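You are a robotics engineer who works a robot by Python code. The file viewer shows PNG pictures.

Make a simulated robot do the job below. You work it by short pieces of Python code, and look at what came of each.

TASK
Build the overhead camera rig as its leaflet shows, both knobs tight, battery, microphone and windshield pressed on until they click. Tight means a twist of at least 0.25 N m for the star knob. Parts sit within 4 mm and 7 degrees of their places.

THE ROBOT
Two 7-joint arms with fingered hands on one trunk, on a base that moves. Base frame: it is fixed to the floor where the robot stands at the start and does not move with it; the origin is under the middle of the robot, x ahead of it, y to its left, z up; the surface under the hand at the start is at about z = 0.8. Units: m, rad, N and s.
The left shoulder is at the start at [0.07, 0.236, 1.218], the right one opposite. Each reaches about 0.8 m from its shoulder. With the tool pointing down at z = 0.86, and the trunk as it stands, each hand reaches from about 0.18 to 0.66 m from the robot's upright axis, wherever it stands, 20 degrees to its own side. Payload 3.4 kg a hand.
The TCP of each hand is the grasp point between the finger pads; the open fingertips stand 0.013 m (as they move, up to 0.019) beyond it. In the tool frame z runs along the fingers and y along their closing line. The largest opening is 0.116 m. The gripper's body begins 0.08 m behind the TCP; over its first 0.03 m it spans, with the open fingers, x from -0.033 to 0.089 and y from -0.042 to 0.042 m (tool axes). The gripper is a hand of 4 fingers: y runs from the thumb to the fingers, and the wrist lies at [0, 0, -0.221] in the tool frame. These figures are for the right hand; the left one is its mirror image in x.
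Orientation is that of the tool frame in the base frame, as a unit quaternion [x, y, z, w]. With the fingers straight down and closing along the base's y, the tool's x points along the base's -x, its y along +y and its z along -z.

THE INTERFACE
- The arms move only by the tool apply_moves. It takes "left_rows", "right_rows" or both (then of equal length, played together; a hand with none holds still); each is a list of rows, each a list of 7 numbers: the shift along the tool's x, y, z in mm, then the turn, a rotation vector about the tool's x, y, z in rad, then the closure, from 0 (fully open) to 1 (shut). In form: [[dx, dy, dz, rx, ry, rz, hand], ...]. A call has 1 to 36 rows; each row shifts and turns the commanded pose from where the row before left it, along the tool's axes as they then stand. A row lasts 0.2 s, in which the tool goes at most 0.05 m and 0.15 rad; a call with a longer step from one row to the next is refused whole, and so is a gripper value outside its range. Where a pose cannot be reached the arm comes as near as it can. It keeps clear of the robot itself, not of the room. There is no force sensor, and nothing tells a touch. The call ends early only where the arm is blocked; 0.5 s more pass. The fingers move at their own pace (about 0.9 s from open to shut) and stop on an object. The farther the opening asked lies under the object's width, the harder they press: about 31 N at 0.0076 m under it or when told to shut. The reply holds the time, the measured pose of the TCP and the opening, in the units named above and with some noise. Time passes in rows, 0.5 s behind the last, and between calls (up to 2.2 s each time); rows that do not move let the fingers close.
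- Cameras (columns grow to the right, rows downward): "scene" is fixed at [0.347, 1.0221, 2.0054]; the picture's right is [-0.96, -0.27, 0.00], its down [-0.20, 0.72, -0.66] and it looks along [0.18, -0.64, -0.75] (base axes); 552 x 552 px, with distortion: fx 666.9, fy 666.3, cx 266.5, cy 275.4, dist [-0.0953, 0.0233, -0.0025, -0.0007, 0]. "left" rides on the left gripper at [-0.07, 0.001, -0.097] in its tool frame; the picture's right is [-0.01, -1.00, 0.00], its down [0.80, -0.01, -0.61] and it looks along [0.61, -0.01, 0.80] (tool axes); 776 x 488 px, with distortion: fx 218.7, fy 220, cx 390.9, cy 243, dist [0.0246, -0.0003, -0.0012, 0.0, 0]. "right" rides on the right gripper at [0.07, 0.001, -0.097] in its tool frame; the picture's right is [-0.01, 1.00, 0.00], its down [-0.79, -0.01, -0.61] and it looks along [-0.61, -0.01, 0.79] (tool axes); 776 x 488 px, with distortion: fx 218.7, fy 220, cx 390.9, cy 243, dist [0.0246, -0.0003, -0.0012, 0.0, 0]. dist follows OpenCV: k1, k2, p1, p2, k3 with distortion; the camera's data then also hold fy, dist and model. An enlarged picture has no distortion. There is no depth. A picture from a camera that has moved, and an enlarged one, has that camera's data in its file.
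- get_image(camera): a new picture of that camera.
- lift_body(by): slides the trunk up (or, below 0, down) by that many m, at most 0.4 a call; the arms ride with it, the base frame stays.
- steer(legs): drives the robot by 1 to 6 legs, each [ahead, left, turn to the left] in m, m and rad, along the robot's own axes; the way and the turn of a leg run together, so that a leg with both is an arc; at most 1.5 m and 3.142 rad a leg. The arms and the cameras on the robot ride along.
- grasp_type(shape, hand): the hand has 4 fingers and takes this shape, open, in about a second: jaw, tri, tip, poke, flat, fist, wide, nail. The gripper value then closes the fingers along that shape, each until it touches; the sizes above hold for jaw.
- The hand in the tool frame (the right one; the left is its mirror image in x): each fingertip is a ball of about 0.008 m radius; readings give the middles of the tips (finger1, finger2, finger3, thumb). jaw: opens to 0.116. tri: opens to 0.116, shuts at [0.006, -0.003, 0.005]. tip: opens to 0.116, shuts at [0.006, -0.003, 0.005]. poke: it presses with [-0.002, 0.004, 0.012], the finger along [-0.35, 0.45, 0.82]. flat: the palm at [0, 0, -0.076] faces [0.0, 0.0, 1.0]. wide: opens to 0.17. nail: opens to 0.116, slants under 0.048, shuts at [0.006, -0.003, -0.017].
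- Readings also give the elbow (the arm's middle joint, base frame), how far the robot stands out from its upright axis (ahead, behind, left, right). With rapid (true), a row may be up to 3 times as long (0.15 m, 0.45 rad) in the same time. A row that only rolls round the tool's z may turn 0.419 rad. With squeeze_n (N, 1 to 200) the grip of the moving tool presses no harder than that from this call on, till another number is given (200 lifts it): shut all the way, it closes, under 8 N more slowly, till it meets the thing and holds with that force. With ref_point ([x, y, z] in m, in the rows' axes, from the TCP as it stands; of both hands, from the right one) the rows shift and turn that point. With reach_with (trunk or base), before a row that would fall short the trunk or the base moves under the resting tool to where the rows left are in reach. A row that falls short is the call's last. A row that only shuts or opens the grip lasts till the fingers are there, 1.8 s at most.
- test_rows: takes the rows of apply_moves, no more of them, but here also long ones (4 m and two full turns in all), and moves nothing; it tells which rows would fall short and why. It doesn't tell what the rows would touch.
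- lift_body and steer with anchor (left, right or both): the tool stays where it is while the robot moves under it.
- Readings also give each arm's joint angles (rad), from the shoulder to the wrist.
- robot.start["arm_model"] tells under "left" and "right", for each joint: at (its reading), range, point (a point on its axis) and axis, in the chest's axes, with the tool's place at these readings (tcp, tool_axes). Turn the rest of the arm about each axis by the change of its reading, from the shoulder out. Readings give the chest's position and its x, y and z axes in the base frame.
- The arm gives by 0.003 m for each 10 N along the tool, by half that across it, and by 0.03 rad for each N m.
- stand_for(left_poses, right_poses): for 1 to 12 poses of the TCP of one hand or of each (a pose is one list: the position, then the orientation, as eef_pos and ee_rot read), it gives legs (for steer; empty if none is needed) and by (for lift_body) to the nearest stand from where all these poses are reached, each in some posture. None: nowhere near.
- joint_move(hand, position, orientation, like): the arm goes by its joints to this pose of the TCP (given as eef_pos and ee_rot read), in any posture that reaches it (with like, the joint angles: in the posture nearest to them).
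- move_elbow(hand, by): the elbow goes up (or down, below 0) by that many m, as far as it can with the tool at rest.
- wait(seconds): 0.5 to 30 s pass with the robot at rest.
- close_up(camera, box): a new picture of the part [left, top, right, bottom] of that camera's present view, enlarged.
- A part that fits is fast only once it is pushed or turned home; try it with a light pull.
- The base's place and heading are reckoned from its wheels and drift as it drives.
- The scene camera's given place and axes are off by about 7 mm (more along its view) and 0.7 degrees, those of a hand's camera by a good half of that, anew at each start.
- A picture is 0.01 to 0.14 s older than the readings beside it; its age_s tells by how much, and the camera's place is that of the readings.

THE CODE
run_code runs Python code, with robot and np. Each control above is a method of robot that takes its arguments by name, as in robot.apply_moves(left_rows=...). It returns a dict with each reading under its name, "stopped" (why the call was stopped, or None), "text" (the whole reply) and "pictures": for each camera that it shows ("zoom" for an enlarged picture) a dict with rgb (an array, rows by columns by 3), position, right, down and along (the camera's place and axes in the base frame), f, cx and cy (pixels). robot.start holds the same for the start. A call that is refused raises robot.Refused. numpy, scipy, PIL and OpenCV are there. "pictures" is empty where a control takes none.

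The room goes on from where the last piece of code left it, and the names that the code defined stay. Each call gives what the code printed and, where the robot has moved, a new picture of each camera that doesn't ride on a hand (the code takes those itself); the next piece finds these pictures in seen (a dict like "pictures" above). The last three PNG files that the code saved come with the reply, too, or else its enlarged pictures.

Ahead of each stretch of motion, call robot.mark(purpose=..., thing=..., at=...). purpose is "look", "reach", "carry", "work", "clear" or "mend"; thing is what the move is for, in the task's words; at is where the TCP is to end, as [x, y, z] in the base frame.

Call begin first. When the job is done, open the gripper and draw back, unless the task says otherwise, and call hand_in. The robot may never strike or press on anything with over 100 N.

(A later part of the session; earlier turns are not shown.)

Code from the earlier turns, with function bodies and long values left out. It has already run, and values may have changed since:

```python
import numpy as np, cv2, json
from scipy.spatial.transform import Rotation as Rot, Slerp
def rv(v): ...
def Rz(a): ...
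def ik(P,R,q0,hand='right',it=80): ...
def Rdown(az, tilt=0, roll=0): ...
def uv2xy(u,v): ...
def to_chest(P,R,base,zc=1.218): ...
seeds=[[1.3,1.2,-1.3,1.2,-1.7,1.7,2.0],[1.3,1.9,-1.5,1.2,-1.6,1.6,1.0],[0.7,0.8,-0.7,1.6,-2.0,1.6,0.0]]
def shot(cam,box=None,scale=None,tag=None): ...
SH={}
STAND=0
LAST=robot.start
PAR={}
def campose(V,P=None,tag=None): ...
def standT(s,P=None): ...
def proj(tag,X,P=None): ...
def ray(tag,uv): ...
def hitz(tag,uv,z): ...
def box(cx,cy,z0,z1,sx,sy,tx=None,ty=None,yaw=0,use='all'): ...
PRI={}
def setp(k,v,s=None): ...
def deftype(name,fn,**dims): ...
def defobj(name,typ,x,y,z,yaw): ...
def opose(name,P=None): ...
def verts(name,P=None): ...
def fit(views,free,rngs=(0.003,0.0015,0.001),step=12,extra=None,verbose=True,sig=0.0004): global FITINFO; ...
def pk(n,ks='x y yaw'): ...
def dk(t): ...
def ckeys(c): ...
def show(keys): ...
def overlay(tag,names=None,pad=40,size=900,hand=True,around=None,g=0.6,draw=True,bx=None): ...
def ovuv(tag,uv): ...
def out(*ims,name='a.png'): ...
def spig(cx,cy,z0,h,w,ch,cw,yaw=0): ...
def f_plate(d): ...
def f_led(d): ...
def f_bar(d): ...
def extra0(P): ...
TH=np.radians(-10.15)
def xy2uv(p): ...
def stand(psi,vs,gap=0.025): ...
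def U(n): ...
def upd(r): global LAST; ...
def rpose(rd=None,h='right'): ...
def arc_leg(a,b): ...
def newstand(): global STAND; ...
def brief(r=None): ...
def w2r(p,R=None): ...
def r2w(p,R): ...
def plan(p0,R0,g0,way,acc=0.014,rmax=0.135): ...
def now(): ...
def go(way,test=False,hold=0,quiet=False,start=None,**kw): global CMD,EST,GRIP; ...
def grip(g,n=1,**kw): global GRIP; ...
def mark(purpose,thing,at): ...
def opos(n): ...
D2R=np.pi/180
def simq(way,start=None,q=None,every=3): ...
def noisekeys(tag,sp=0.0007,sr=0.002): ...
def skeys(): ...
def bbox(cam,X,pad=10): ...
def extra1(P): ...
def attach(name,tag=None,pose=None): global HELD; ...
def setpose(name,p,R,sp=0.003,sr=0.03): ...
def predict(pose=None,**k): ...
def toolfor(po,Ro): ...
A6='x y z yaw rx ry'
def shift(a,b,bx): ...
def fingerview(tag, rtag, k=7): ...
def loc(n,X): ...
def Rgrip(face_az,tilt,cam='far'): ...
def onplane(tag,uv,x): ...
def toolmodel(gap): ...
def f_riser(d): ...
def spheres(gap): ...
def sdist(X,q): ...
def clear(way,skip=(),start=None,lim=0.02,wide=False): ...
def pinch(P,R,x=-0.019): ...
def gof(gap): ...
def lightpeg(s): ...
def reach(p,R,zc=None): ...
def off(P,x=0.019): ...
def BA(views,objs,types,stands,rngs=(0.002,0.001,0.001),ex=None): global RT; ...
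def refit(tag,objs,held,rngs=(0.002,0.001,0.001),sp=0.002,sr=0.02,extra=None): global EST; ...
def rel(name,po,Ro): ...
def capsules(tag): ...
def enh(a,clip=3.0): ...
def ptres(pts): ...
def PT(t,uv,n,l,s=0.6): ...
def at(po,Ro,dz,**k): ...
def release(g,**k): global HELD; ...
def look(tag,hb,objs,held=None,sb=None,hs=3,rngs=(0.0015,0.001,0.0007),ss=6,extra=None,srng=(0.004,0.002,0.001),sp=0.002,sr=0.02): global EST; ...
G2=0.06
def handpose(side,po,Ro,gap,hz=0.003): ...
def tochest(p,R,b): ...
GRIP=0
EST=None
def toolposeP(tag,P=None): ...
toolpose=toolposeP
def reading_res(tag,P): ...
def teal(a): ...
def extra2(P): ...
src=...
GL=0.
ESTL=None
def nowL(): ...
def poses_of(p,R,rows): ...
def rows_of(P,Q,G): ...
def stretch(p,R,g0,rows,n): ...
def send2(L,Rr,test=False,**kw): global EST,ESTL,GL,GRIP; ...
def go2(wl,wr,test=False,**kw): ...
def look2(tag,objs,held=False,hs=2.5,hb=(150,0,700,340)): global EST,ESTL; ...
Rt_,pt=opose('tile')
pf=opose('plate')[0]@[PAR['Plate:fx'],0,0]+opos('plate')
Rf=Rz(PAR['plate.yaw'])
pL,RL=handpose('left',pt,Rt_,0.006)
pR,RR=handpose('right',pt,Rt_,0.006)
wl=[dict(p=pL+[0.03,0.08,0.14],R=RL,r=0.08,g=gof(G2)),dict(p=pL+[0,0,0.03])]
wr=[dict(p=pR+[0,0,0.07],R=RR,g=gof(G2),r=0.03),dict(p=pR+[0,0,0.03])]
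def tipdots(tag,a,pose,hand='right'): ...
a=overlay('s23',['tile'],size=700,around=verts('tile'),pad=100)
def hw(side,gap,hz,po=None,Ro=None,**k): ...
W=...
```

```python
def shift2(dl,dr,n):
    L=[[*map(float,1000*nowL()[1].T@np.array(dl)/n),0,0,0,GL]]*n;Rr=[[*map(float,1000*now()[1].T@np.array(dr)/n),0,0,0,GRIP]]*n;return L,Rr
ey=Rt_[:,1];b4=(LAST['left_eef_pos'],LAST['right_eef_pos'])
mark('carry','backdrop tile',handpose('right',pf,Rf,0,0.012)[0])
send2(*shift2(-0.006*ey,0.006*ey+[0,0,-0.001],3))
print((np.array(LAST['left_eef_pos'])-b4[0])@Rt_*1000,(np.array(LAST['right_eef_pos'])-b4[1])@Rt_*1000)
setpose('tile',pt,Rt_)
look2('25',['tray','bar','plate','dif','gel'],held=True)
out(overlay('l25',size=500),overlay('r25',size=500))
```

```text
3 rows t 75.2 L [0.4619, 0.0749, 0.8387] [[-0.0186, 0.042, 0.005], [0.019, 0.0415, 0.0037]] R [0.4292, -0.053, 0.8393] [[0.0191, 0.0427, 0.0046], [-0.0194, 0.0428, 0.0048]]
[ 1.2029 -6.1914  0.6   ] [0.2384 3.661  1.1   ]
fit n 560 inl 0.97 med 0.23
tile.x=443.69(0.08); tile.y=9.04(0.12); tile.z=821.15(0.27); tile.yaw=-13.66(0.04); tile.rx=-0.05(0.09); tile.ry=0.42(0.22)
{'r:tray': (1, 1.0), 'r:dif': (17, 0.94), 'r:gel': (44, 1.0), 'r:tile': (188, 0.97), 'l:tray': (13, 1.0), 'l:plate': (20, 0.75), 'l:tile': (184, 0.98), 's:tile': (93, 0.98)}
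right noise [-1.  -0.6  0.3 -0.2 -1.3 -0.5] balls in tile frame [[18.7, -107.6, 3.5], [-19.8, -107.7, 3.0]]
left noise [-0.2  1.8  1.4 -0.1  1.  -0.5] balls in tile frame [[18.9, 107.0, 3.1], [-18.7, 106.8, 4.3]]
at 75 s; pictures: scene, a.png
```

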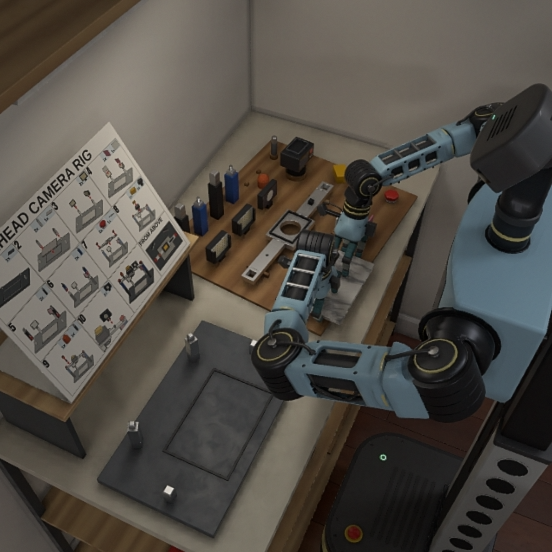

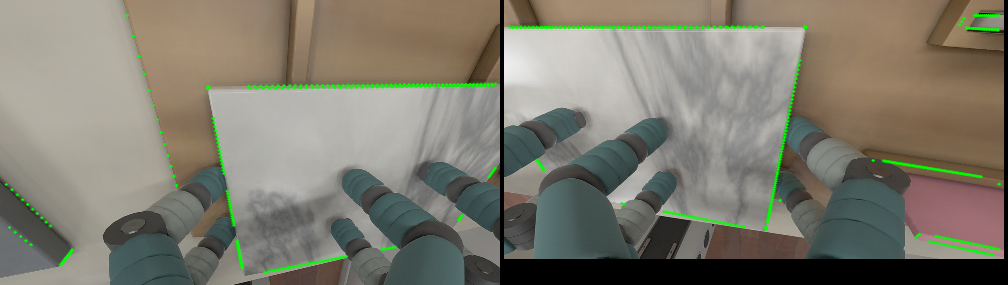

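```python
L1,R1=shift2(-0.005*ey,0.005*ey,2);L2,R2=shift2([0,0,0.015],[0,0,0.015],3)
send2(L1+L2,R1+R2)
setpose('tile',pt+[0,0,0.014],Rt_)
look2('26',['tray','bar','plate','dif','gel'],held=True)
out(overlay('l26',size=500),overlay('r26',size=500))
```

```text
5 rows t 76.8 L [0.4618, 0.074, 0.85] [[-0.0186, 0.042, 0.005], [0.0185, 0.0415, 0.0047]] R [0.4307, -0.0531, 0.852] [[0.0191, 0.0427, 0.0046], [-0.0194, 0.0428, 0.0048]]
fit n 587 inl 0.96 med 0.3
tile.x=444.35(0.07); tile.y=8.68(0.12); tile.z=833.21(0.26); tile.yaw=-13.80(0.04); tile.rx=-0.21(0.08); tile.ry=-0.13(0.19)
{'r:tray': (1, 1.0), 'r:dif': (24, 0.96), 'r:gel': (62, 0.92), 'r:tile': (181, 0.93), 'l:tray': (14, 1.0), 'l:plate': (28, 1.0), 'l:tile': (184, 0.97), 's:tile': (93, 0.99)}
right noise [-0.8  1.7 -3.6  0.7 -1.5  0.1] balls in tile frame [[19.3, -106.4, 3.9], [-19.2, -106.4, 3.9]]
left noise [ 0.1  1.2  2.1 -0.   1.3 -0.3] balls in tile frame [[18.7, 105.6, 3.5], [-18.3, 105.0, 4.2]]
at 77 s; pictures: scene, a.png
```

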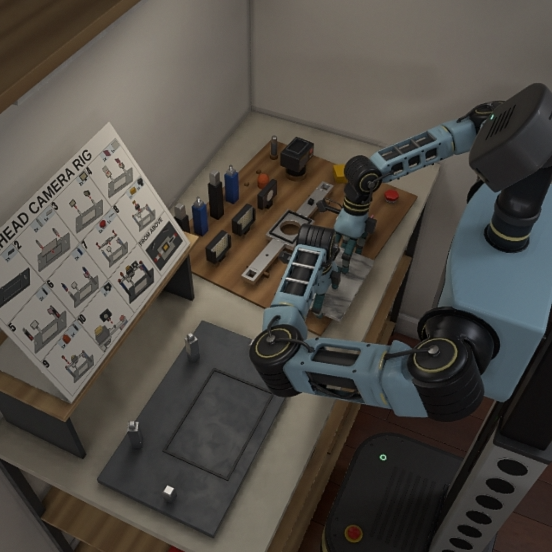

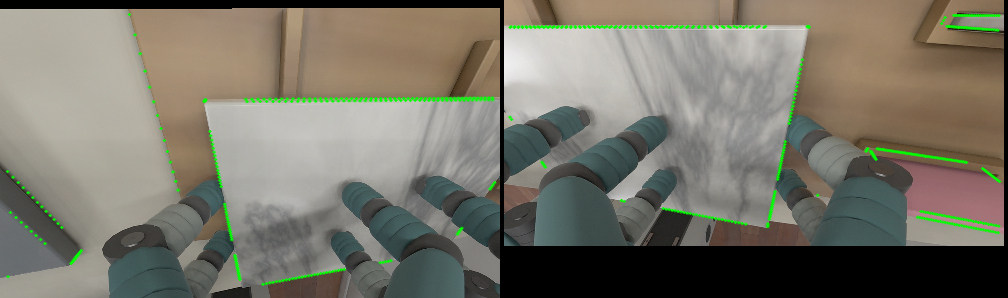

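```python
def carry2(way,test=False,acc=0.008):
    Ro,po=opose('tile');rows,_=plan(po,Ro,0,way,acc=acc);P,Q=poses_of(po,Ro,rows);o=[]
    for (p,R),g in ((nowL(),GL),(now(),GRIP)):
        l=Ro.T@(p-po);Rl=Ro.T@R;o.append(rows_of(P+Q@l,Q@Rl,[g]*len(rows)))
    send2(*o,test=test)
    if not test: setpose('tile',P[-1],Q[-1])
po=opos('tile')
way=[dict(p=[po[0]+0.005,po[1]+0.01,0.878],v=0.02,r=0.025),dict(p=[pf[0],pf[1],0.878],R=Rf,v=0.032,r=0.025),dict(p=pf+[0,0,0.02],v=0.015)]
carry2(way,test=True)
```

```text
20 rows every row is in reach
left fingertips at the last pose, as now bent (base frame): [[0.628, 0.511, 0.836], [0.591, 0.518, 0.837], [0.577, 0.442, 0.856], [0.615, 0.435, 0.856]]
right fingertips at the last pose, as now bent (base frame): [[0.591, 0.318, 0.846], [0.554, 0.325, 0.846], [0.567, 0.401, 0.866], [0.605, 0.394, 0.866]]
at 77 s; pictures: scene
```

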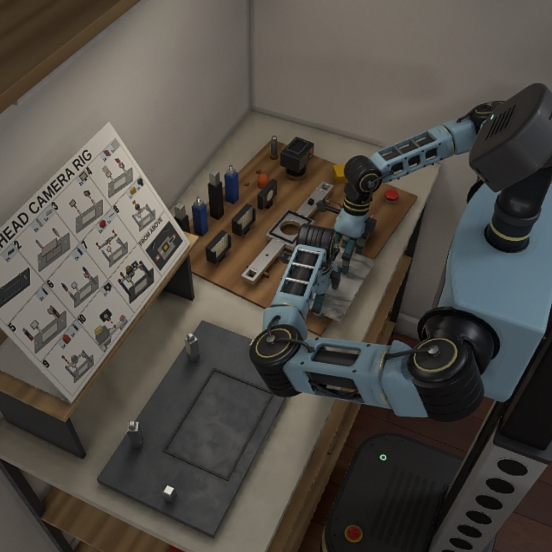

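```python
import re
def testtips(L,Rr):
    t=robot.test_rows(left_rows=L,right_rows=Rr)['text']
    return [np.array(json.loads(re.search(h+r' fingertips[^:]*: (\[\[.*?\]\])',t).group(1))) for h in ('left','right')],t.split('\n')[0]
def cmd_axes():
    Z0=lambda g:[[0,0,0,0,0,0,g]];(a,b),_=testtips(Z0(GL),Z0(GRIP));Rs,ts=standT(STAND);res=[]
    for i,(p,R) in enumerate((nowL(),now())):
        D=[];E=[]
        for d in ([0,0.35,0.05],[0,0.3,0.12],[-0.1,0.25,0.1],[0.15,0.3,0.1],[0.05,0.05,0.25]):
            v=R.T@np.array(d);row=[[*map(float,1000*v),0,0,0,(GL,GRIP)[i]]]
            t=robot.test_rows(**{('left_rows','right_rows')[i]:row})['text']
            if 'every row' not in t: continue
            X=np.array(json.loads(re.search(r'fingertips[^:]*: (\[\[.*?\]\])',t).group(1)));D.append(v);E.append(Rs@(X-(a,b)[i]).mean(0))
        Rc=Rot.align_vectors(E,D)[0].as_matrix();res.append(Rc);print(len(D),'cmd vs measured',Rot.from_matrix(Rc@R.T).as_rotvec(),np.abs(np.array(D)@Rc.T-E).max())
    return res
RC=cmd_axes()
def carry2(way,test=False,acc=0.008):
    global RC
    Ro,po=opose('tile');rows,_=plan(po,Ro,0,way,acc=acc);P,Q=poses_of(po,Ro,rows);o=[];ends=[]
    for (p,R),g,Rc in zip((nowL(),now()),(GL,GRIP),RC):
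        l=Ro.T@(p-po);Rl=Ro.T@Rc;o.append(rows_of(P+Q@l,Q@Rl,[g]*len(rows)));ends.append(Q[-1]@Rl)
    if test:
        (a,b),_=testtips([[0]*6+[GL]],[[0]*6+[GRIP]]);(c,d),t=testtips(*o);print(len(rows),t)
        for A,B in ((a,b),(c,d)): print(A[:2].mean(0),B[:2].mean(0),np.linalg.norm(A[:2].mean(0)-B[:2].mean(0)))
        return
    send2(*o);RC=ends;setpose('tile',P[-1],Q[-1])
carry2(way,test=True)
```

```text
4 cmd vs measured [-0.0136 -0.001  -0.0049] 0.00024218100211390037
1 cmd vs measured [0.3781 0.3628 1.8786] 0.00029371143594908444
20 right hand would fall short: row 13, 14, 15, 16, 17, 18, 19 (row 13: the arm is stretched; short by 0.032 m and 0.0 rad; no clear posture reaches the last pose from here; it does with the base 0.3 m ahead and 0.0 to the left; with reach_with the robot looks for a place from which the rows are in reach)
[0.4685 0.1075 0.839 ] [ 0.421  -0.0845  0.838 ] 0.19779092496876596
[0.6075 0.5155 0.842 ] [ 0.7585 -0.3415  0.9295] 0.8745891892768857
at 77 s; pictures: scene
```

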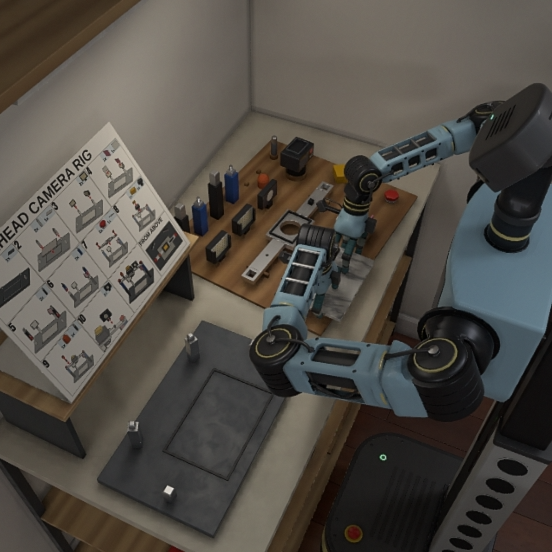

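```python
def cmd_axes():
    Z0=lambda g:[[0,0,0,0,0,0,g]];base,_=testtips(Z0(GL),Z0(GRIP));Rs,ts=standT(STAND);res=[];RR_=[nowL()[1],now()[1]];D=[[],[]];E=[[],[]]
    for d in ([0.1,0.35,0.05],[0.05,0.3,0.12],[0.02,0.25,0.1],[0.15,0.3,0.1],[0.08,0.05,0.2],[0.12,0.4,0.02]):
        v=[R.T@np.array(d) for R in RR_];X,t=testtips(*[[[*map(float,1000*v[i]),0,0,0,(GL,GRIP)[i]]] for i in (0,1)])
        if 'every row' not in t: continue
        for i in (0,1): D[i].append(v[i]);E[i].append(Rs@(X[i]-base[i]).mean(0))
    for i in (0,1):
        Rc=Rot.align_vectors(E[i],D[i])[0].as_matrix();res.append(Rc);print(len(D[i]),'cmd vs measured',Rot.from_matrix(Rc@RR_[i].T).as_rotvec(),np.abs(np.array(D[i])@Rc.T-E[i]).max())
    return res
RC=cmd_axes();carry2(way,test=True)
```

```text
6 cmd vs measured [-0.0137 -0.0009 -0.0051] 0.00041942181655268973
6 cmd vs measured [ 0.0119 -0.0037  0.0016] 0.0004871128204001207
20 every row is in reach
[0.4685 0.1075 0.839 ] [ 0.421  -0.0845  0.838 ] 0.19779092496876596
[0.6075 0.5155 0.842 ] [0.573 0.321 0.841] 0.19753860382213909
at 77 s; pictures: scene
```

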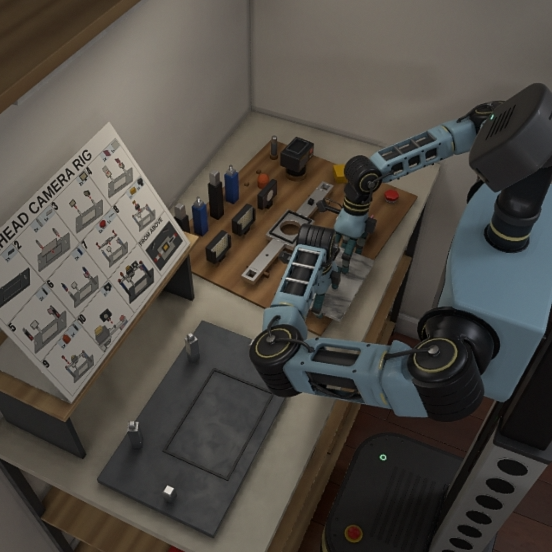

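```python
carry2(way)
look2('27',['plate','post1','post2'],held=True,hb=(100,0,720,360));rel('tile',pf,Rf)
out(overlay('l27',size=600),overlay('r27',size=600))
```

```text
20 rows t 81.5 L [0.604, 0.4887, 0.8562] [[-0.019, 0.038, 0.0053], [0.0189, 0.0377, 0.0055]] R [0.5794, 0.3512, 0.8523] [[0.0185, 0.0376, 0.0052], [-0.0196, 0.0381, 0.0051]]
fit n 1089 inl 0.96 med 0.35
tile.x=591.34(0.05); tile.y=417.54(0.08); tile.z=837.01(0.14); tile.yaw=-9.28(0.04); tile.rx=0.97(0.07); tile.ry=-0.25(0.10)
{'r:plate': (309, 0.94), 'r:tile': (209, 0.99), 'l:plate': (284, 0.95), 'l:tile': (226, 0.94), 's:tile': (61, 1.0)}
right noise [-1.3  0.5 -2.  -0.5 -1.1 -0.1] balls in tile frame [[18.4, -106.0, 4.0], [-19.7, -105.6, 4.2]]
left noise [ 1.6  1.3  3.9 -0.6  0.1  1.4] balls in tile frame [[19.0, 105.4, 3.2], [-18.9, 105.3, 3.6]]
tile vs place: mm [ 1.47  2.12 20.66] deg [ 0.97 -0.25  0.9 ]
at 81 s; pictures: scene, a.png
```

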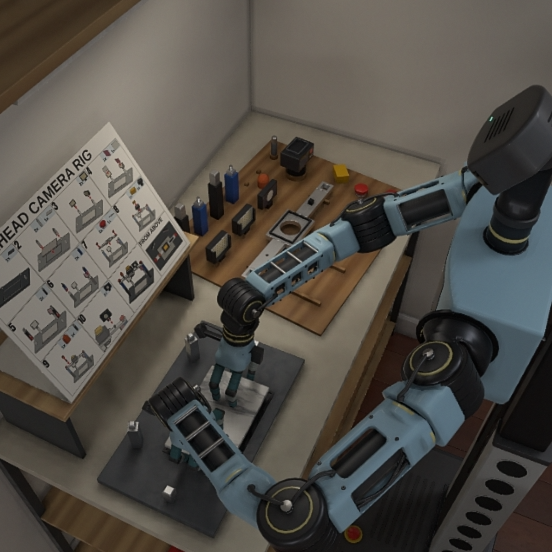

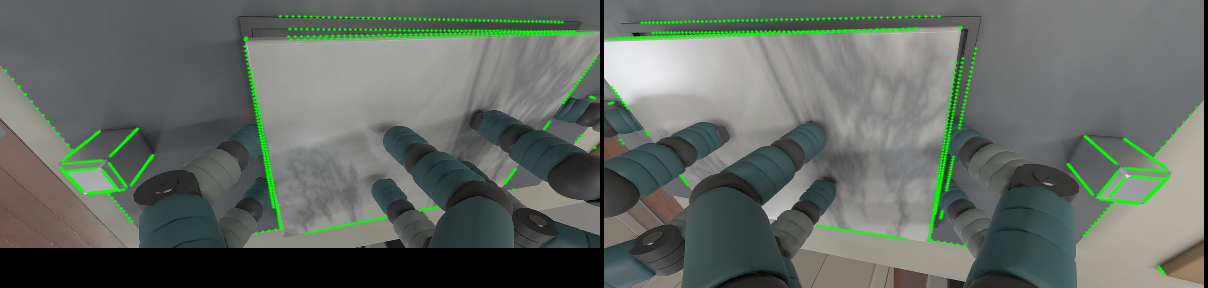

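```python
def carry2(way,spread=0,test=False,acc=0.008):
    global RC
    Ro,po=opose('tile');rows,_=plan(po,Ro,0,way,acc=acc);P,Q=poses_of(po,Ro,rows);o=[];ends=[];u=np.linspace(0,1,len(P))[:,None]
    for (p,R),g,Rc,s in zip((nowL(),now()),(GL,GRIP),RC,(1,-1)):
        l=Ro.T@(p-po);Rl=Ro.T@Rc;o.append(rows_of(P+Q@l+u*s*spread*Q[:,:,1],Q@Rl,[g]*len(rows)));ends.append(Q[-1]@Rl)
    send2(*o);RC=ends;setpose('tile',P[-1],Q[-1])
carry2([dict(p=pf+[0,0,0.012],R=Rf,v=0.003)],spread=0.004)
look2('28',['plate','post1','post2'],held=True,hb=(100,0,720,360));rel('tile',pf,Rf);print(loc('plate',opos('tile'))-loc('plate',pf))
out(overlay('l28',['tile','plate'],size=900,bx=[500,0,1200,600]),overlay('r28',['tile','plate'],size=900,bx=[350,0,1050,600]))
```

```text
4 rows t 82.9 L [0.6044, 0.488, 0.8452] [[-0.0185, 0.0348, 0.0054], [0.0195, 0.0351, 0.0047]] R [0.5765, 0.3469, 0.8458] [[0.0193, 0.0346, 0.005], [-0.0182, 0.0356, 0.0056]]
fit n 1161 inl 0.98 med 0.31
tile.x=589.57(0.04); tile.y=415.26(0.08); tile.z=828.86(0.15); tile.yaw=-10.41(0.04); tile.rx=-0.49(0.07); tile.ry=0.14(0.11)
{'r:plate': (335, 0.95), 'r:tile': (209, 1.0), 'l:plate': (328, 0.98), 'l:tile': (221, 1.0), 's:tile': (68, 1.0)}
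right noise [-2.2  0.6 -4.5 -0.7 -1.6  0.3] balls in tile frame [[19.1, -104.9, 4.3], [-18.5, -105.3, 3.8]]
left noise [ 1.6  0.5  1.4 -0.7  0.5 -0.6] balls in tile frame [[18.5, 105.1, 3.5], [-19.5, 105.7, 4.5]]
tile vs place: mm [-0.29 -0.16 12.51] deg [-0.49  0.14 -0.23]
[[-0.0003 -0.0002  0.0125]]
at 83 s; pictures: scene, a.png
```

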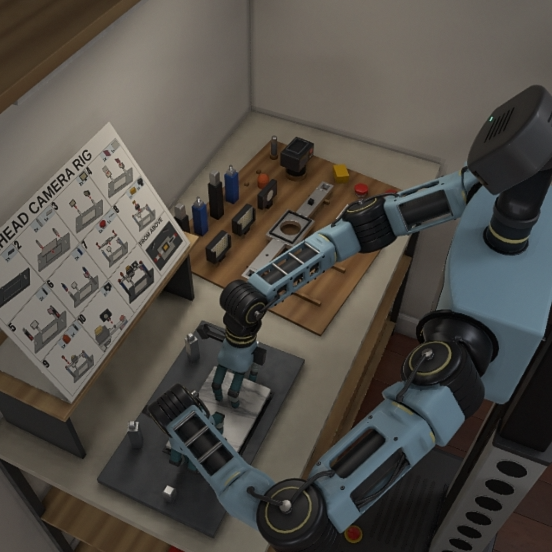

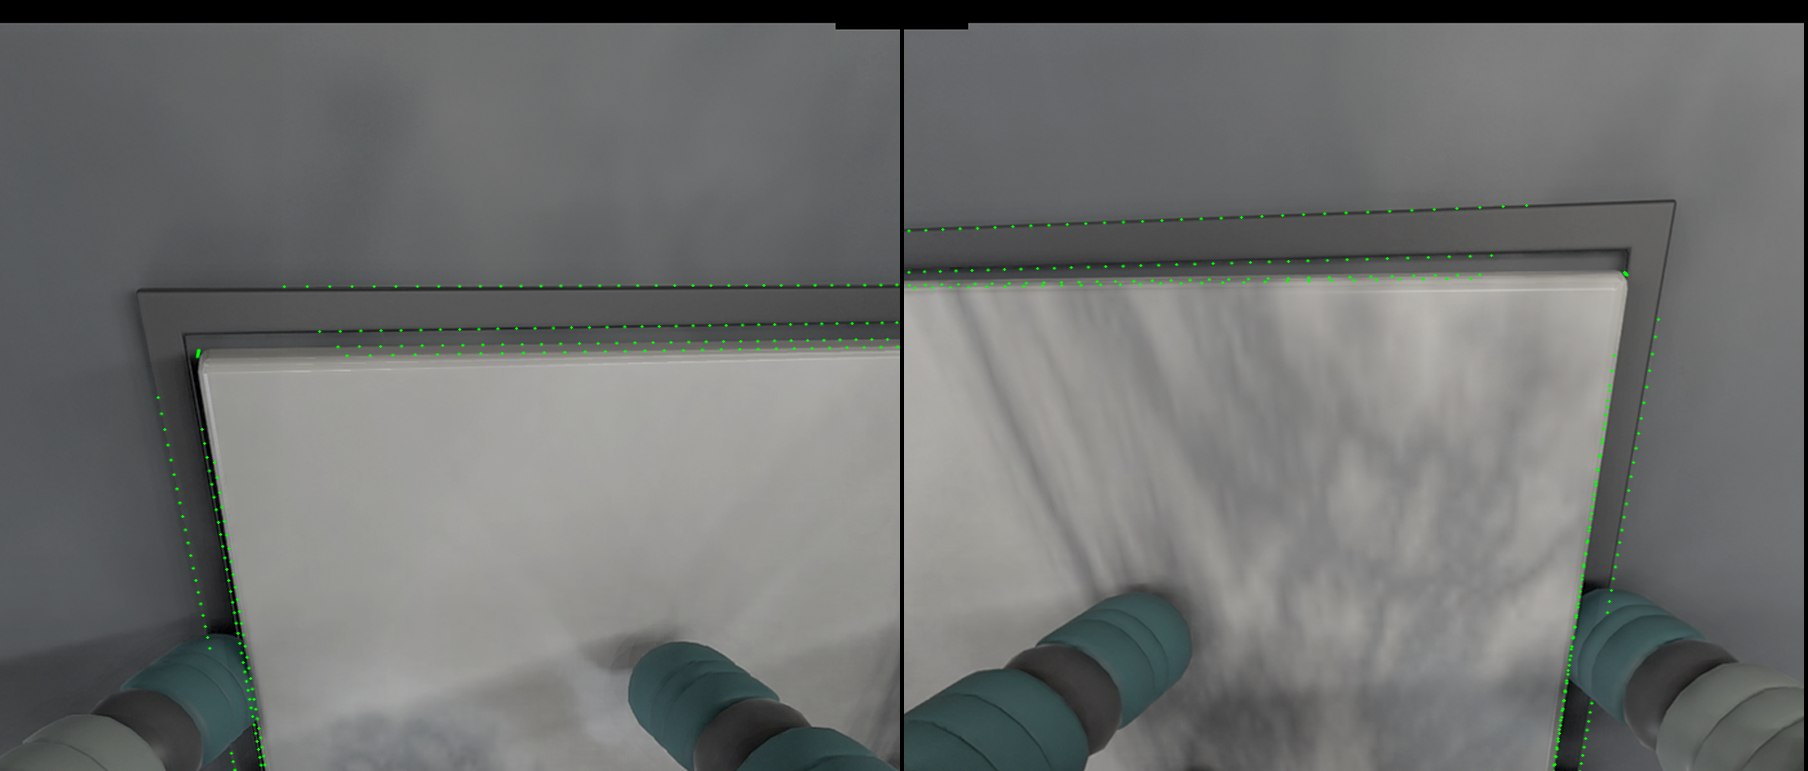

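```python
ex_=Rf[:,0];ey=Rf[:,1]
Ro,po=opose('tile');rows,_=plan(po,Ro,0,[dict(p=pf+0.0003*ex_+[0,0,0.009],R=Rf@Rz(-0.001),v=0.002)],acc=0.008);P,Q=poses_of(po,Ro,rows);o=[]
for (p,R),g,Rc,s in zip((nowL(),now()),(GL,GRIP),RC,(1,-1)):
    l=Ro.T@(p-po);Rl=Ro.T@Rc;PP=list(P+Q@l);QQ=list(Q@Rl)
    for d in (2,2,2,2,2,3,4): PP.append(PP[-1]+s*d/1000*ey);QQ.append(QQ[-1])
    o.append(rows_of(np.array(PP),np.array(QQ),[g]*(len(PP)-1)))
send2(*o);setpose('tile',pf,Rf)
look2('29',['plate','post1','post2'],held=True,hb=(100,0,720,360));rel('tile',pf,Rf)
out(overlay('l29',['tile','plate'],size=600,bx=[400,0,1300,700]),overlay('r29',['tile','plate'],size=600,bx=[250,0,1150,700]))
```

```text
9 rows t 86.2 L [0.6046, 0.4955, 0.8442] [[-0.0186, 0.0384, 0.0055], [0.0189, 0.0373, 0.0047]] R [0.574, 0.3367, 0.8451] [[0.0196, 0.038, 0.0056], [-0.0186, 0.0376, 0.005]]
fit n 1322 inl 0.98 med 0.32
tile.x=589.53(0.05); tile.y=415.20(0.06); tile.z=817.76(0.13); tile.yaw=-10.69(0.04); tile.rx=0.01(0.07); tile.ry=0.11(0.10)
{'r:plate': (344, 0.99), 'r:tile': (275, 1.0), 'l:plate': (353, 0.97), 'l:tile': (276, 0.97), 's:tile': (74, 1.0)}
right noise [-1.9 -1.6 -1.1 -0.6 -2.4  0.8] balls in tile frame [[19.3, -118.6, 13.4], [-18.9, -118.1, 14.4]]
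left noise [ 2.3  1.3 -0.9 -0.4 -0.1 -0.1] balls in tile frame [[18.1, 114.4, 11.7], [-19.4, 113.8, 13.0]]
tile vs place: mm [-0.33 -0.22  1.4 ] deg [ 0.01  0.11 -0.51]
at 86 s; pictures: scene, a.png
```

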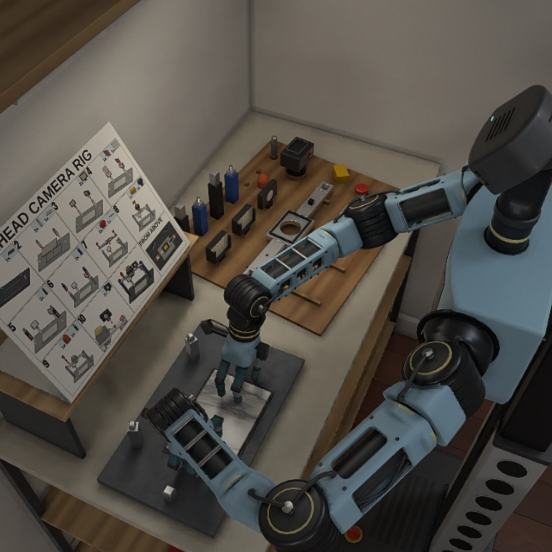

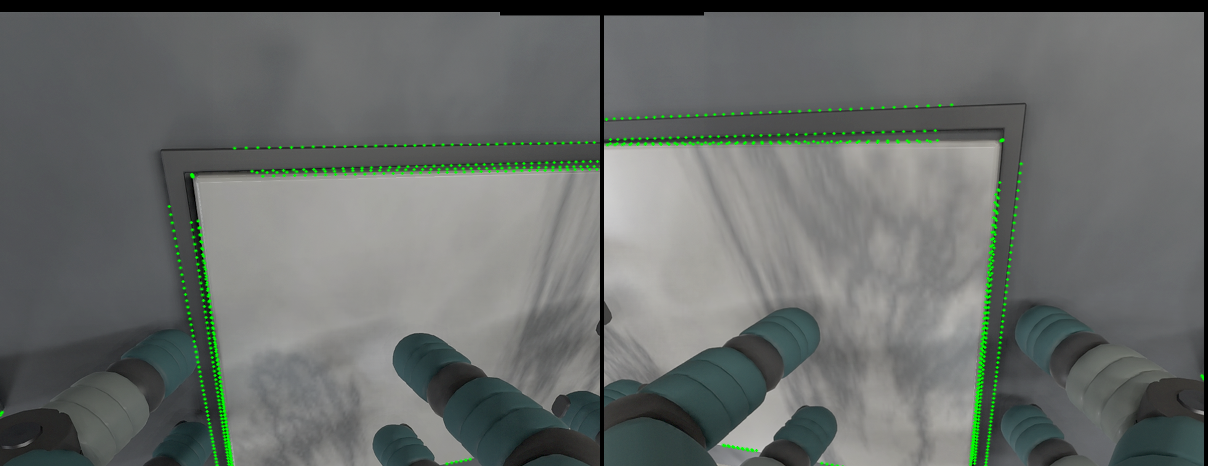

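```python
setp('Tile:t',0.010);setpose('tile',pf+[-0.0003,-0.0002,0],Rz(-10.6*D2R))
def ikbest(p,R,b,zc=1.218):
    best=None
    for s in seeds+[[0.8,2.2,-1.6,1.9,-1.6,0.8,0.8],[1.3,1.9,-1.7,1.0,-1.3,1.0,-1.5]]:
        q,e=ik(*to_chest(p,R,b,zc),s,it=40)
        if e<5e-4: return q
    return None
tg=stand(53,0.225);print(tg)
def tryp(n,p,R,zc=1.218):
    q=ikbest(p,R,tg,zc);print('%8s'%n,None if q is None else np.round(q,2))
ty=PAR['tray.yaw'];pl,yl=lightpeg(1);pr_,yr=lightpeg(-1)
def bigpeg(s): R,p=opose('plate');return p+R@[PAR['Plate:px'],s*PAR['Plate:py'],0]
py_=PAR['plate.yaw']
for n in ('led1','led2','gel','dif'): tryp(n,opos(n)+[0,0,0.055],Rdown(ty+np.pi/2))
tryp('lampL',pl+[0,0,0.13],Rdown(yl+np.pi/2));tryp('difL',pl+[-0.01,0,0.19],Rdown(yl+np.pi/2));tryp('lampR',pr_+[0,0,0.13],Rdown(yr+np.pi/2));tryp('gelR',pr_+[0,0,0.19],Rdown(yr+np.pi/2))
for n,h in (('black2',0.1),('black1',0.1),('blue2',0.08),('blue1',0.08)): R=Rgrip(ty,24*D2R);tryp(n,pinch(opos(n)+[0,0,h],R,0.019),R)
for s in (1,-1):
  for h in (0.1,0.235):
    for a in (0,np.pi/2): R=Rgrip(py_+a,24*D2R);tryp('up%d %.2f %d'%(s,h,a*57.3),pinch(bigpeg(s)+[0,0,h],R,0.019),R)
tryp('bar',opos('bar')+[0,0,0.01],Rdown(ty+np.pi/2));tryp('barP',(bigpeg(1)+bigpeg(-1))/2+[0,0,0.25],Rdown(py_+np.pi/2))
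out(overlay('sT2',[],size=700,around=np.r_[verts('led1'),verts('led2')],pad=30))
```

```text
[0.056  0.306  0.7479]
    led1 [ 1.11  1.77 -1.84  0.98 -1.04  1.05  0.1 ]
    led2 [ 1.01  1.71 -1.59  1.21 -1.26  1.07  0.46]
     gel [ 0.88  2.53 -2.21  1.84 -0.93  0.53 -0.22]
     dif [ 1.25  2.52 -2.07  1.62 -1.28  0.89 -0.03]
   lampL [ 1.41  0.46 -1.35  0.63 -1.77  1.54  0.64]
    difL [ 1.49  0.52 -1.33  0.77 -1.76  1.66  0.71]
   lampR [ 1.2   1.36 -1.3   1.63 -1.65  1.49  1.63]
    gelR [ 1.31  1.37 -1.25  1.65 -1.62  1.64  1.63]
  black2 [ 1.12  1.77 -1.6   1.34 -1.67  0.81 -0.82]
  black1 [ 1.24  1.92 -1.83  1.14 -1.31  0.7  -1.33]
   blue2 [ 1.1   1.82 -1.73  1.24 -1.47  0.66 -1.05]
   blue1 [ 1.48  1.89 -2.13  0.87 -1.05  0.7  -1.7 ]
up1 0.10 0 [ 1.4   0.35 -1.63  1.19 -2.09  1.5   0.26]
up1 0.10 90 [ 1.87  0.62 -2.38  1.45  1.97 -0.59  1.53]
up1 0.23 0 [ 1.6   0.38 -1.51  1.25 -1.98  1.73  0.18]
up1 0.23 90 [ 2.16  0.67 -2.34  1.51  2.1  -0.85  1.5 ]
up-1 0.10 0 None
up-1 0.10 90 [-0.09  2.32 -0.89  2.24  0.04  0.22  2.96]
up-1 0.23 0 None
up-1 0.23 90 [ 0.91  2.31 -1.07  2.31 -0.98  0.94 -2.28]
     bar [ 1.2   2.11 -2.05  1.44 -1.19  0.83  0.18]
    barP [ 1.45  1.04 -1.21  1.76 -1.58  1.84  1.63]
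at 86 s; pictures: a.png
```

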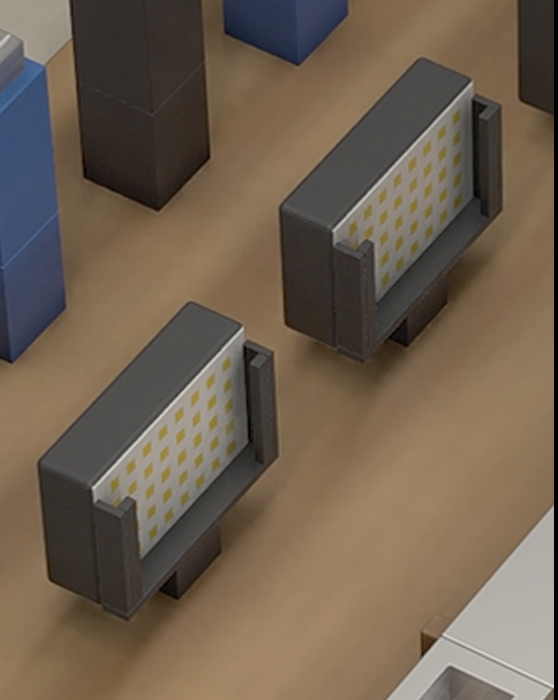

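```python
b=np.array(LAST['robot x, y, heading']);rb=lambda x,y,z:np.r_[b[:2]+(Rz(b[2])@[x,y,0])[:2],z]
pL,RL=nowL();pR,RR=now()
wl=[dict(p=pL+[0,0,0.08],v=0.025,r=0.04),dict(p=rb(0.36,0.30,1.10),R=Rdown(b[2]),g=gof(G2))]
wr=[dict(p=pR+[0,-0.005,0.1],v=0.03,r=0.05,R=Rdown(b[2]+2.75)),dict(p=rb(0.40,-0.2,1.0),R=Rdown(b[2]+1.6),r=0.1),dict(p=rb(0.36,-0.42,1.0),R=Rdown(b[2]+ty+np.pi/2-tg[2]),g=gof(0.032))]
clear(wr,lim=0.03);go2(wl,wr,test=True)
mark('clear','backdrop tile',wr[-1]['p']);go2(wl,wr);brief()
wp=[b,np.r_[uv2xy(0.03,0.29),TH+15*D2R],np.r_[uv2xy(0.006,0.3),TH+31*D2R],tg]
legs=[arc_leg(a,c) for a,c in zip(wp[:-1],wp[1:])];print(np.round(legs,3))
mark('reach','LED lamp',opos('led2')+[0,0,0.058])
upd(robot.steer(legs=legs));newstand();EST=ESTL=None;brief();print(LAST['left_eef_pos'],LAST['left_elbow'])
```

```text
clearance: 23 rows; {'plate': (10.4, 1, [19.0, 38.0, 5.0]), 'tile': (12.3, 1, [-19.0, 38.0, 5.0])}
23 rows every row is in reach
left fingertips at the last pose, as now bent (base frame): [[0.545, 0.529, 1.094], [0.507, 0.534, 1.094], [0.494, 0.461, 1.094], [0.532, 0.454, 1.095]]
right fingertips at the last pose, as now bent (base frame): [[0.364, -0.184, 0.993], [0.4, -0.171, 0.993], [0.426, -0.242, 0.994], [0.39, -0.255, 0.993]]
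23 rows t 92.2 L [0.5193, 0.4947, 1.0992] [[-0.0186, 0.0384, 0.0055], [0.0189, 0.0373, 0.0047]] R [0.3945, -0.2136, 0.9985] [[0.0185, 0.0234, 0.0034], [-0.0189, 0.0237, 0.0038]]
t 92.2 pos [0.3945, -0.2136, 0.9985] q [-0.177, 0.984, 0.002, 0.0] w 0.0319 j [1.049, 1.696, -1.075, 2.079, -1.525, 1.518, 1.438] el [0.0895, -0.2542, 1.2352] base [0.1122, 0.2606, -0.176] cz 1.2178
[[-0.033  0.018  0.261]
 [-0.018  0.019  0.279]
 [ 0.004  0.012  0.384]]
t 96.0 pos [0.6067, 0.2481, 0.9987] q [-0.599, 0.801, 0.001, 0.0] w 0.0319 j [1.049, 1.696, -1.075, 2.08, -1.525, 1.518, 1.44] el [0.4544, -0.0171, 1.234] base [0.0607, 0.3063, 0.754] cz 1.2171
[0.1133, 0.7719, 1.0982] [-0.1749, 0.7745, 1.222]
at 96 s; pictures: scene
```

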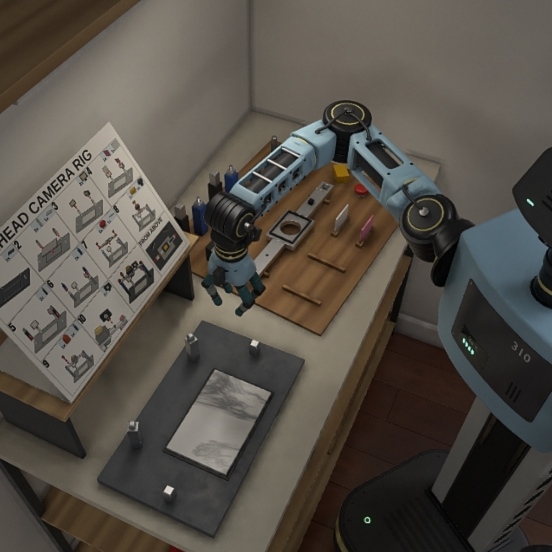

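```python
shot('right',[0,0,776,450],2.5,'r30');shot('scene',[0,215,215,470],4,'sR')
fit({'r30':['plate','tile','post1','post2','tray']},skeys(),rngs=(0.006,0.003,0.0015,0.001));show(skeys());print(FITINFO['blocks'])
out(overlay('r30',['plate','post1','post2','riser'],size=1100),overlay('sR',['riser'],size=700))
```

```text
fit n 508 inl 0.91 med 0.33
s3.x=-1.79(0.12); s3.y=-4.38(0.06); s3.th=-0.14(0.03)
{('r30', 'plate'): (367, 0.94), ('r30', 'tile'): (82, 0.83), ('r30', 'post1'): (16, 0.56), ('r30', 'post2'): (43, 0.81)}
at 96 s; pictures: a.png
```

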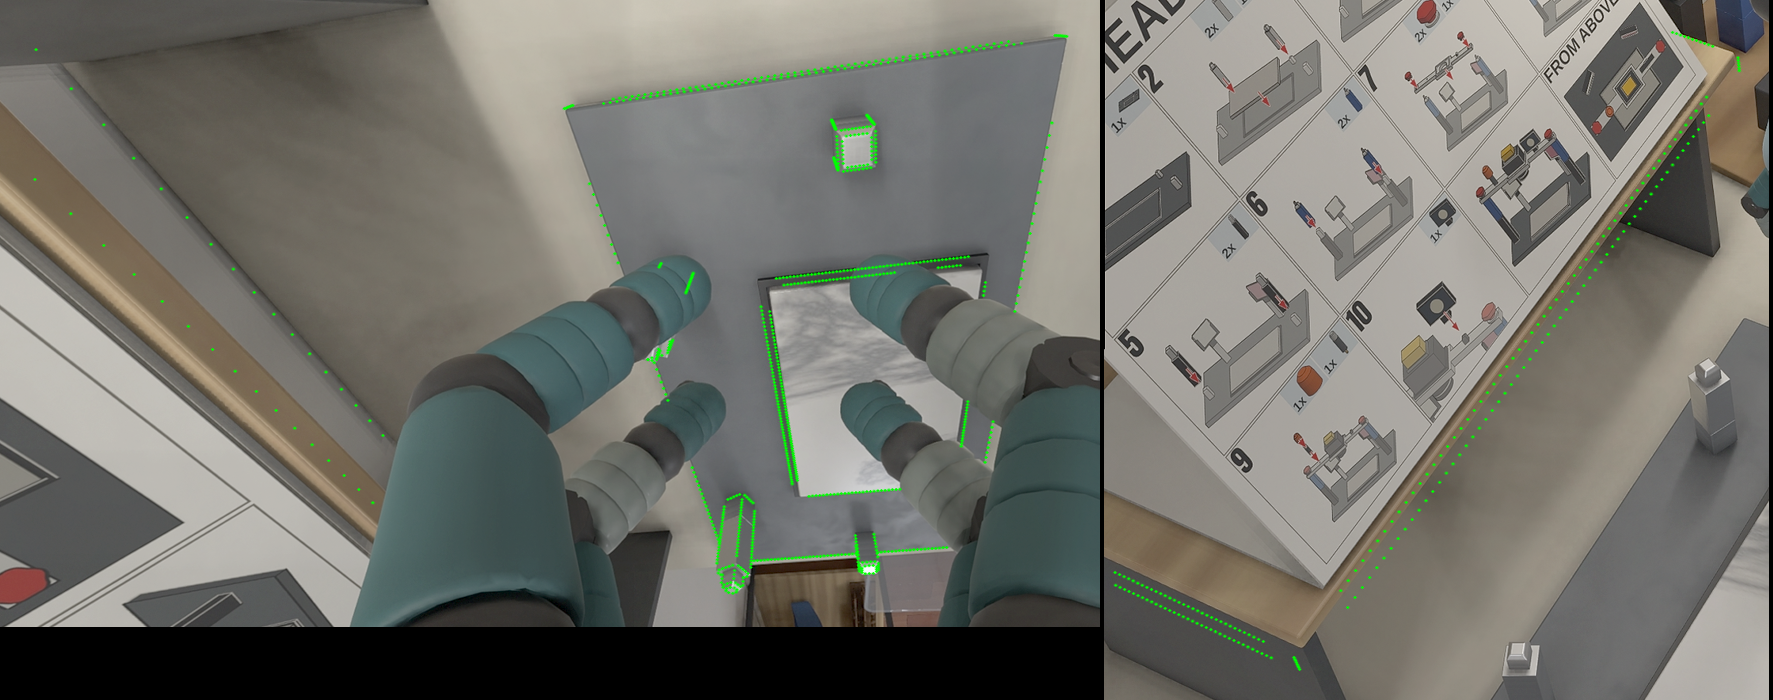

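```python
def planeof(tag,a,b):
    o,D=ray(tag,[ovuv(tag,a),ovuv(tag,b)]);n=np.cross(D[0],D[1]);return n/np.linalg.norm(n),o
n1,o1=planeof('r30',(0,180),(380,520));n2,o2=planeof('sR',(629,53),(201,640));n3,o3=planeof('r30',(0,105),(380,495))
for v in (0.3,0.62):
    e=Rz(TH)@[0,1,0];X=np.linalg.solve([n1,n2,e],[n1@o1,n2@o2,v]);print(X,xy2uv(X),'bottom z',(n3@o3-n3[:2]@X[:2])/n3[2])
c=hitz('sR',[ovuv('sR',(629,53)),ovuv('sR',(201,640))],X[2]);print(c,[xy2uv(k) for k in c])
defobj('riser','Riser',c[0,0],c[0,1],X[2],np.arctan2(c[1,1]-c[0,1],c[1,0]-c[0,0])-np.pi/2);setp('Riser:w',np.linalg.norm(c[1]-c[0]));setp('Riser:t',0.012)
def f_led(d):
    f=d.bx-d.bt/2
    o=[box(0,0,0,d.nh,d.nw,d.nw,use='side bot'),box(d.bx,0,d.z0,d.H,d.bt,d.w),box(f-(d.g+d.lt)/2,0,d.z0,d.z1,d.g+d.lt,d.wi,use='top bot')]
    for s in (1,-1):
        o.append(box(f-(d.g+d.lt)/2,s*(d.wo+d.wi)/4,d.z0,d.rh,d.g+d.lt,(d.wo-d.wi)/2))
        o.append(box(f-d.g-d.lt/2,s*(d.wi+d.wl)/4,d.z1,d.rh,d.lt,(d.wi-d.wl)/2))
    return o
for k in dk('Led'): PAR.pop(k)
deftype('Led',f_led,nh=14,nw=20,bx=3,bt=17,w=70,H=63,z0=14,z1=17,g=6,lt=2.5,wi=64,wo=70,wl=58,rh=57)
for n in ('led1','led2'): PAR[n+'.yaw']=PRI[n+'.yaw']=ty
X=np.r_[verts('led1'),verts('led2')]
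out(overlay('sT2',['led1','led2'],size=800,around=X,pad=10),overlay('r0',['led1'],size=700,around=verts('led1'),pad=15))
```

```text
[0.7385 0.1726 0.9958] [0.6965 0.3   ] bottom z 0.986678828736289
[0.7956 0.4874 0.9893] [0.6973 0.62  ] bottom z 0.9916109367226552
[[0.7288 0.0954 0.9893]
 [0.8097 0.5699 0.9893]] [array([0.7006, 0.2224]), array([0.6966, 0.7037])]
at 96 s; pictures: a.png
```

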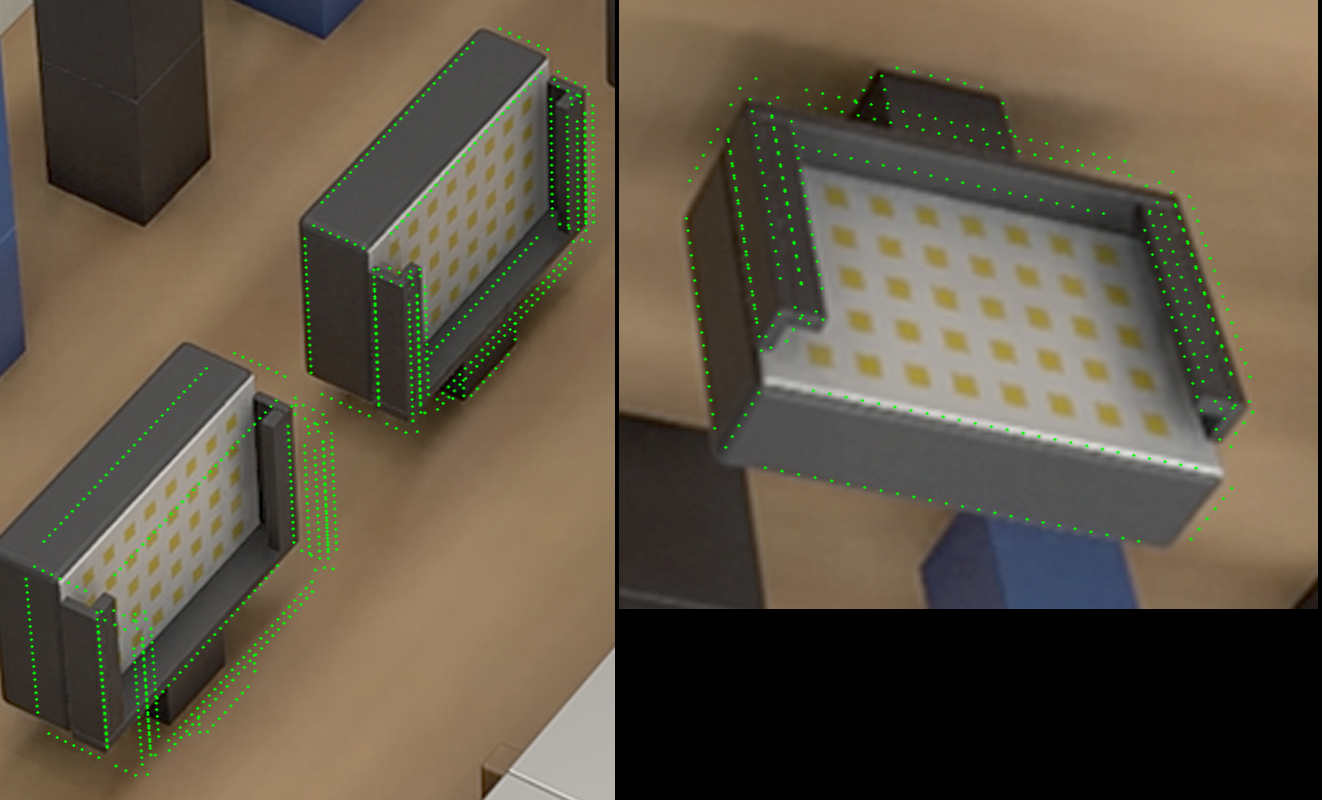

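```python
c0=uv2xy(0.694,0.222);defobj('riser','Riser',c0[0],c0[1],1.0,TH);setp('Riser:t',0.02);setp('Riser:w',0.485)
setpose('led2',opos('led2')+[0.0065,-0.002,0],Rz(ty),sp=0.005,sr=0.01);setpose('led1',opos('led1'),Rz(ty),sp=0.003,sr=0.01)
for k,v in dict(nh=17,z0=16.5,z1=19,H=63.5).items(): setp('Led:'+k,v/1000,0.002)
for t in ('sT2','sT1','r0','r12'): SH[t]['objs']=['led1','led2','blue2','black1','black2','mon','bar']
fit({'sT2':['led1','led2'],'sT1':['led1','led2'],'r0':['led1']},pk('led1')+pk('led2'),rngs=(0.003,0.002,0.001))
fit({'sT2':['led1','led2'],'sT1':['led1','led2'],'r0':['led1']},pk('led1')+pk('led2')+dk('Led'),rngs=(0.0015,0.001,0.0007,0.0007),step=8)
show(pk('led1')+pk('led2')+dk('Led'))
out(overlay('sT2',['led1','led2'],size=800,around=X,pad=20),overlay('r0',['led1'],size=700,around=verts('led1'),pad=15))
```

```text
fit n 851 inl 0.84 med 0.65
fit n 1416 inl 0.96 med 0.2
led1.x=692.95(0.23); led1.y=-118.23(0.09); led1.yaw=-17.15(0.09); led2.x=725.50(0.23); led2.y=-13.32(0.14); led2.yaw=-17.10(0.11); Led:nh=17.00(2.00); Led:nw=19.85(0.39); Led:bx=4.98(0.25); Led:bt=17.09(0.11); Led:w=68.27(0.18); Led:H=61.82(0.14); Led:z0=16.76(0.17); Led:z1=18.68(0.15); Led:g=8.70(0.13); Led:lt=0.05(0.12); Led:wi=69.25(0.15); Led:wo=69.20(0.20); Led:wl=55.80(0.23); Led:rh=56.21(0.16)
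at 96 s; pictures: a.png
```

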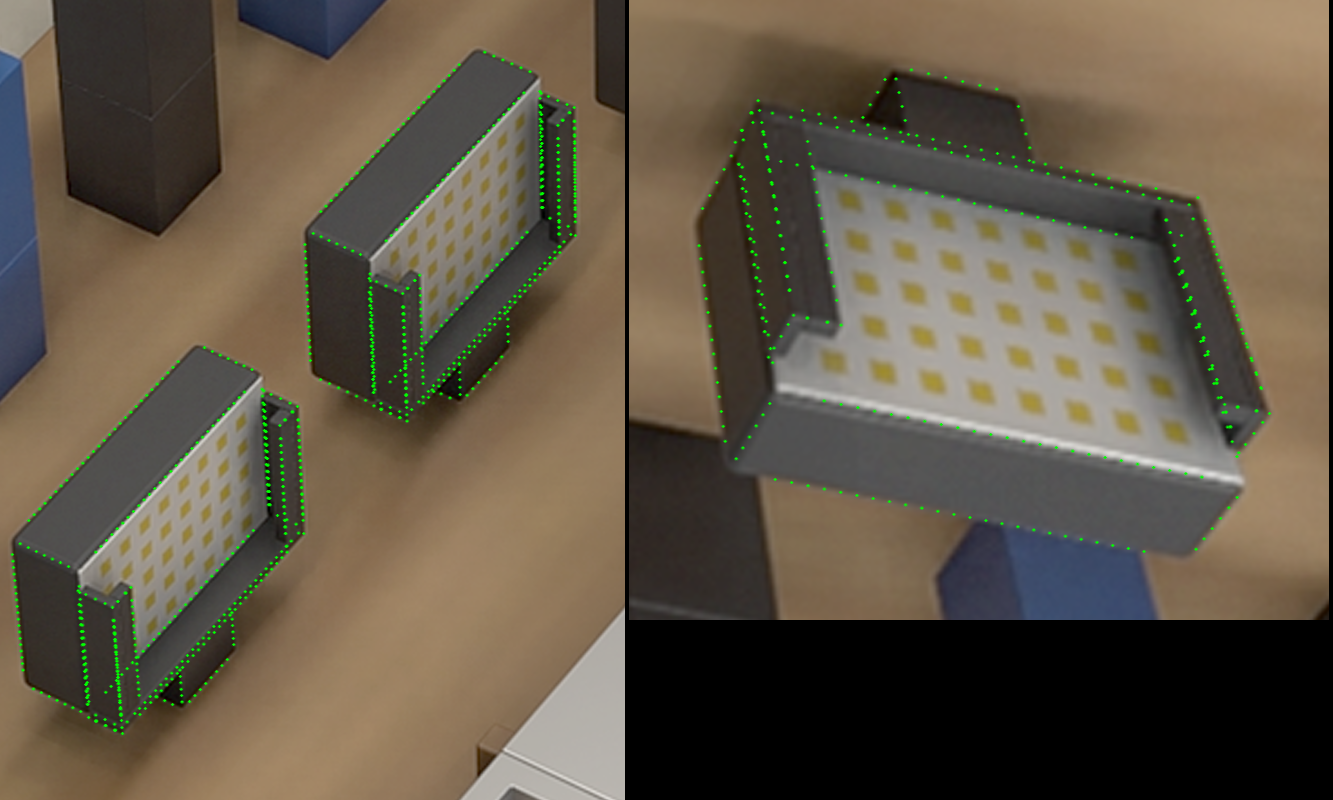

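```python
for k,v in dict(g=6.2,lt=2.5,wi=64.2).items(): setp('Led:'+k,v/1000,0.001)
def lampgrip(n,h=0.053):
    R,p=opose(n);Rg=R@Rdown(np.pi/2);P=p+R@[PAR['Led:bx'],0,h];return P,pinch(P,Rg,0),Rg
EST=toolpose('r30');P,pg,Rg=lampgrip('led2')
way=[dict(p=pg+[-0.04,0.05,0.11],R=Rg,r=0.07),dict(p=pg+[0,0,0.035],v=0.025,g=gof(0.03))]
clear(way+[dict(p=pg)],lim=0.03)
mark('reach','LED lamp',pg);go(way)
look('31',[150,0,630,400],['led2','bar','black2','tray'],hs=3);off(P,0)
out(overlay('r31',size=1000))
```

```text
clearance: 13 rows; {'riser': (2.8, 6, [-19.0, -38.0, -23.0]), 'black2': (8.5, 11, [-19.0, -46.0, -39.0]), 'led2': (2.1, 13, [19.0, 23.0, 5.0]), 'blue2': (16.5, 13, [19.0, -46.0, -39.0])}
12 rows; err mm [ 0.3 -1.7  1. ] deg [0.02 0.16 0.13]
t 98.9 pos [0.7329, -0.0118, 0.9021] q [-0.596, 0.803, 0.001, -0.001] w 0.0303 j [0.927, 1.749, -1.407, 1.189, -1.274, 1.18, 0.438] el [0.4454, -0.0266, 1.2304] base [0.0607, 0.3063, 0.754] cz 1.215
{'r:led2': (261, 0.94), 'r:bar': (207, 1.0), 'r:black2': (100, 0.88), 'r:tray': (38, 1.0)}
noise [-1.3 -0.8  0.   1.   0.3  0.1] tool [ 0.7309 -0.0159  0.901 ]
pinch offset (tool axes, mm) [-0.9  0.9 34.9]
at 99 s; pictures: scene, a.png
```

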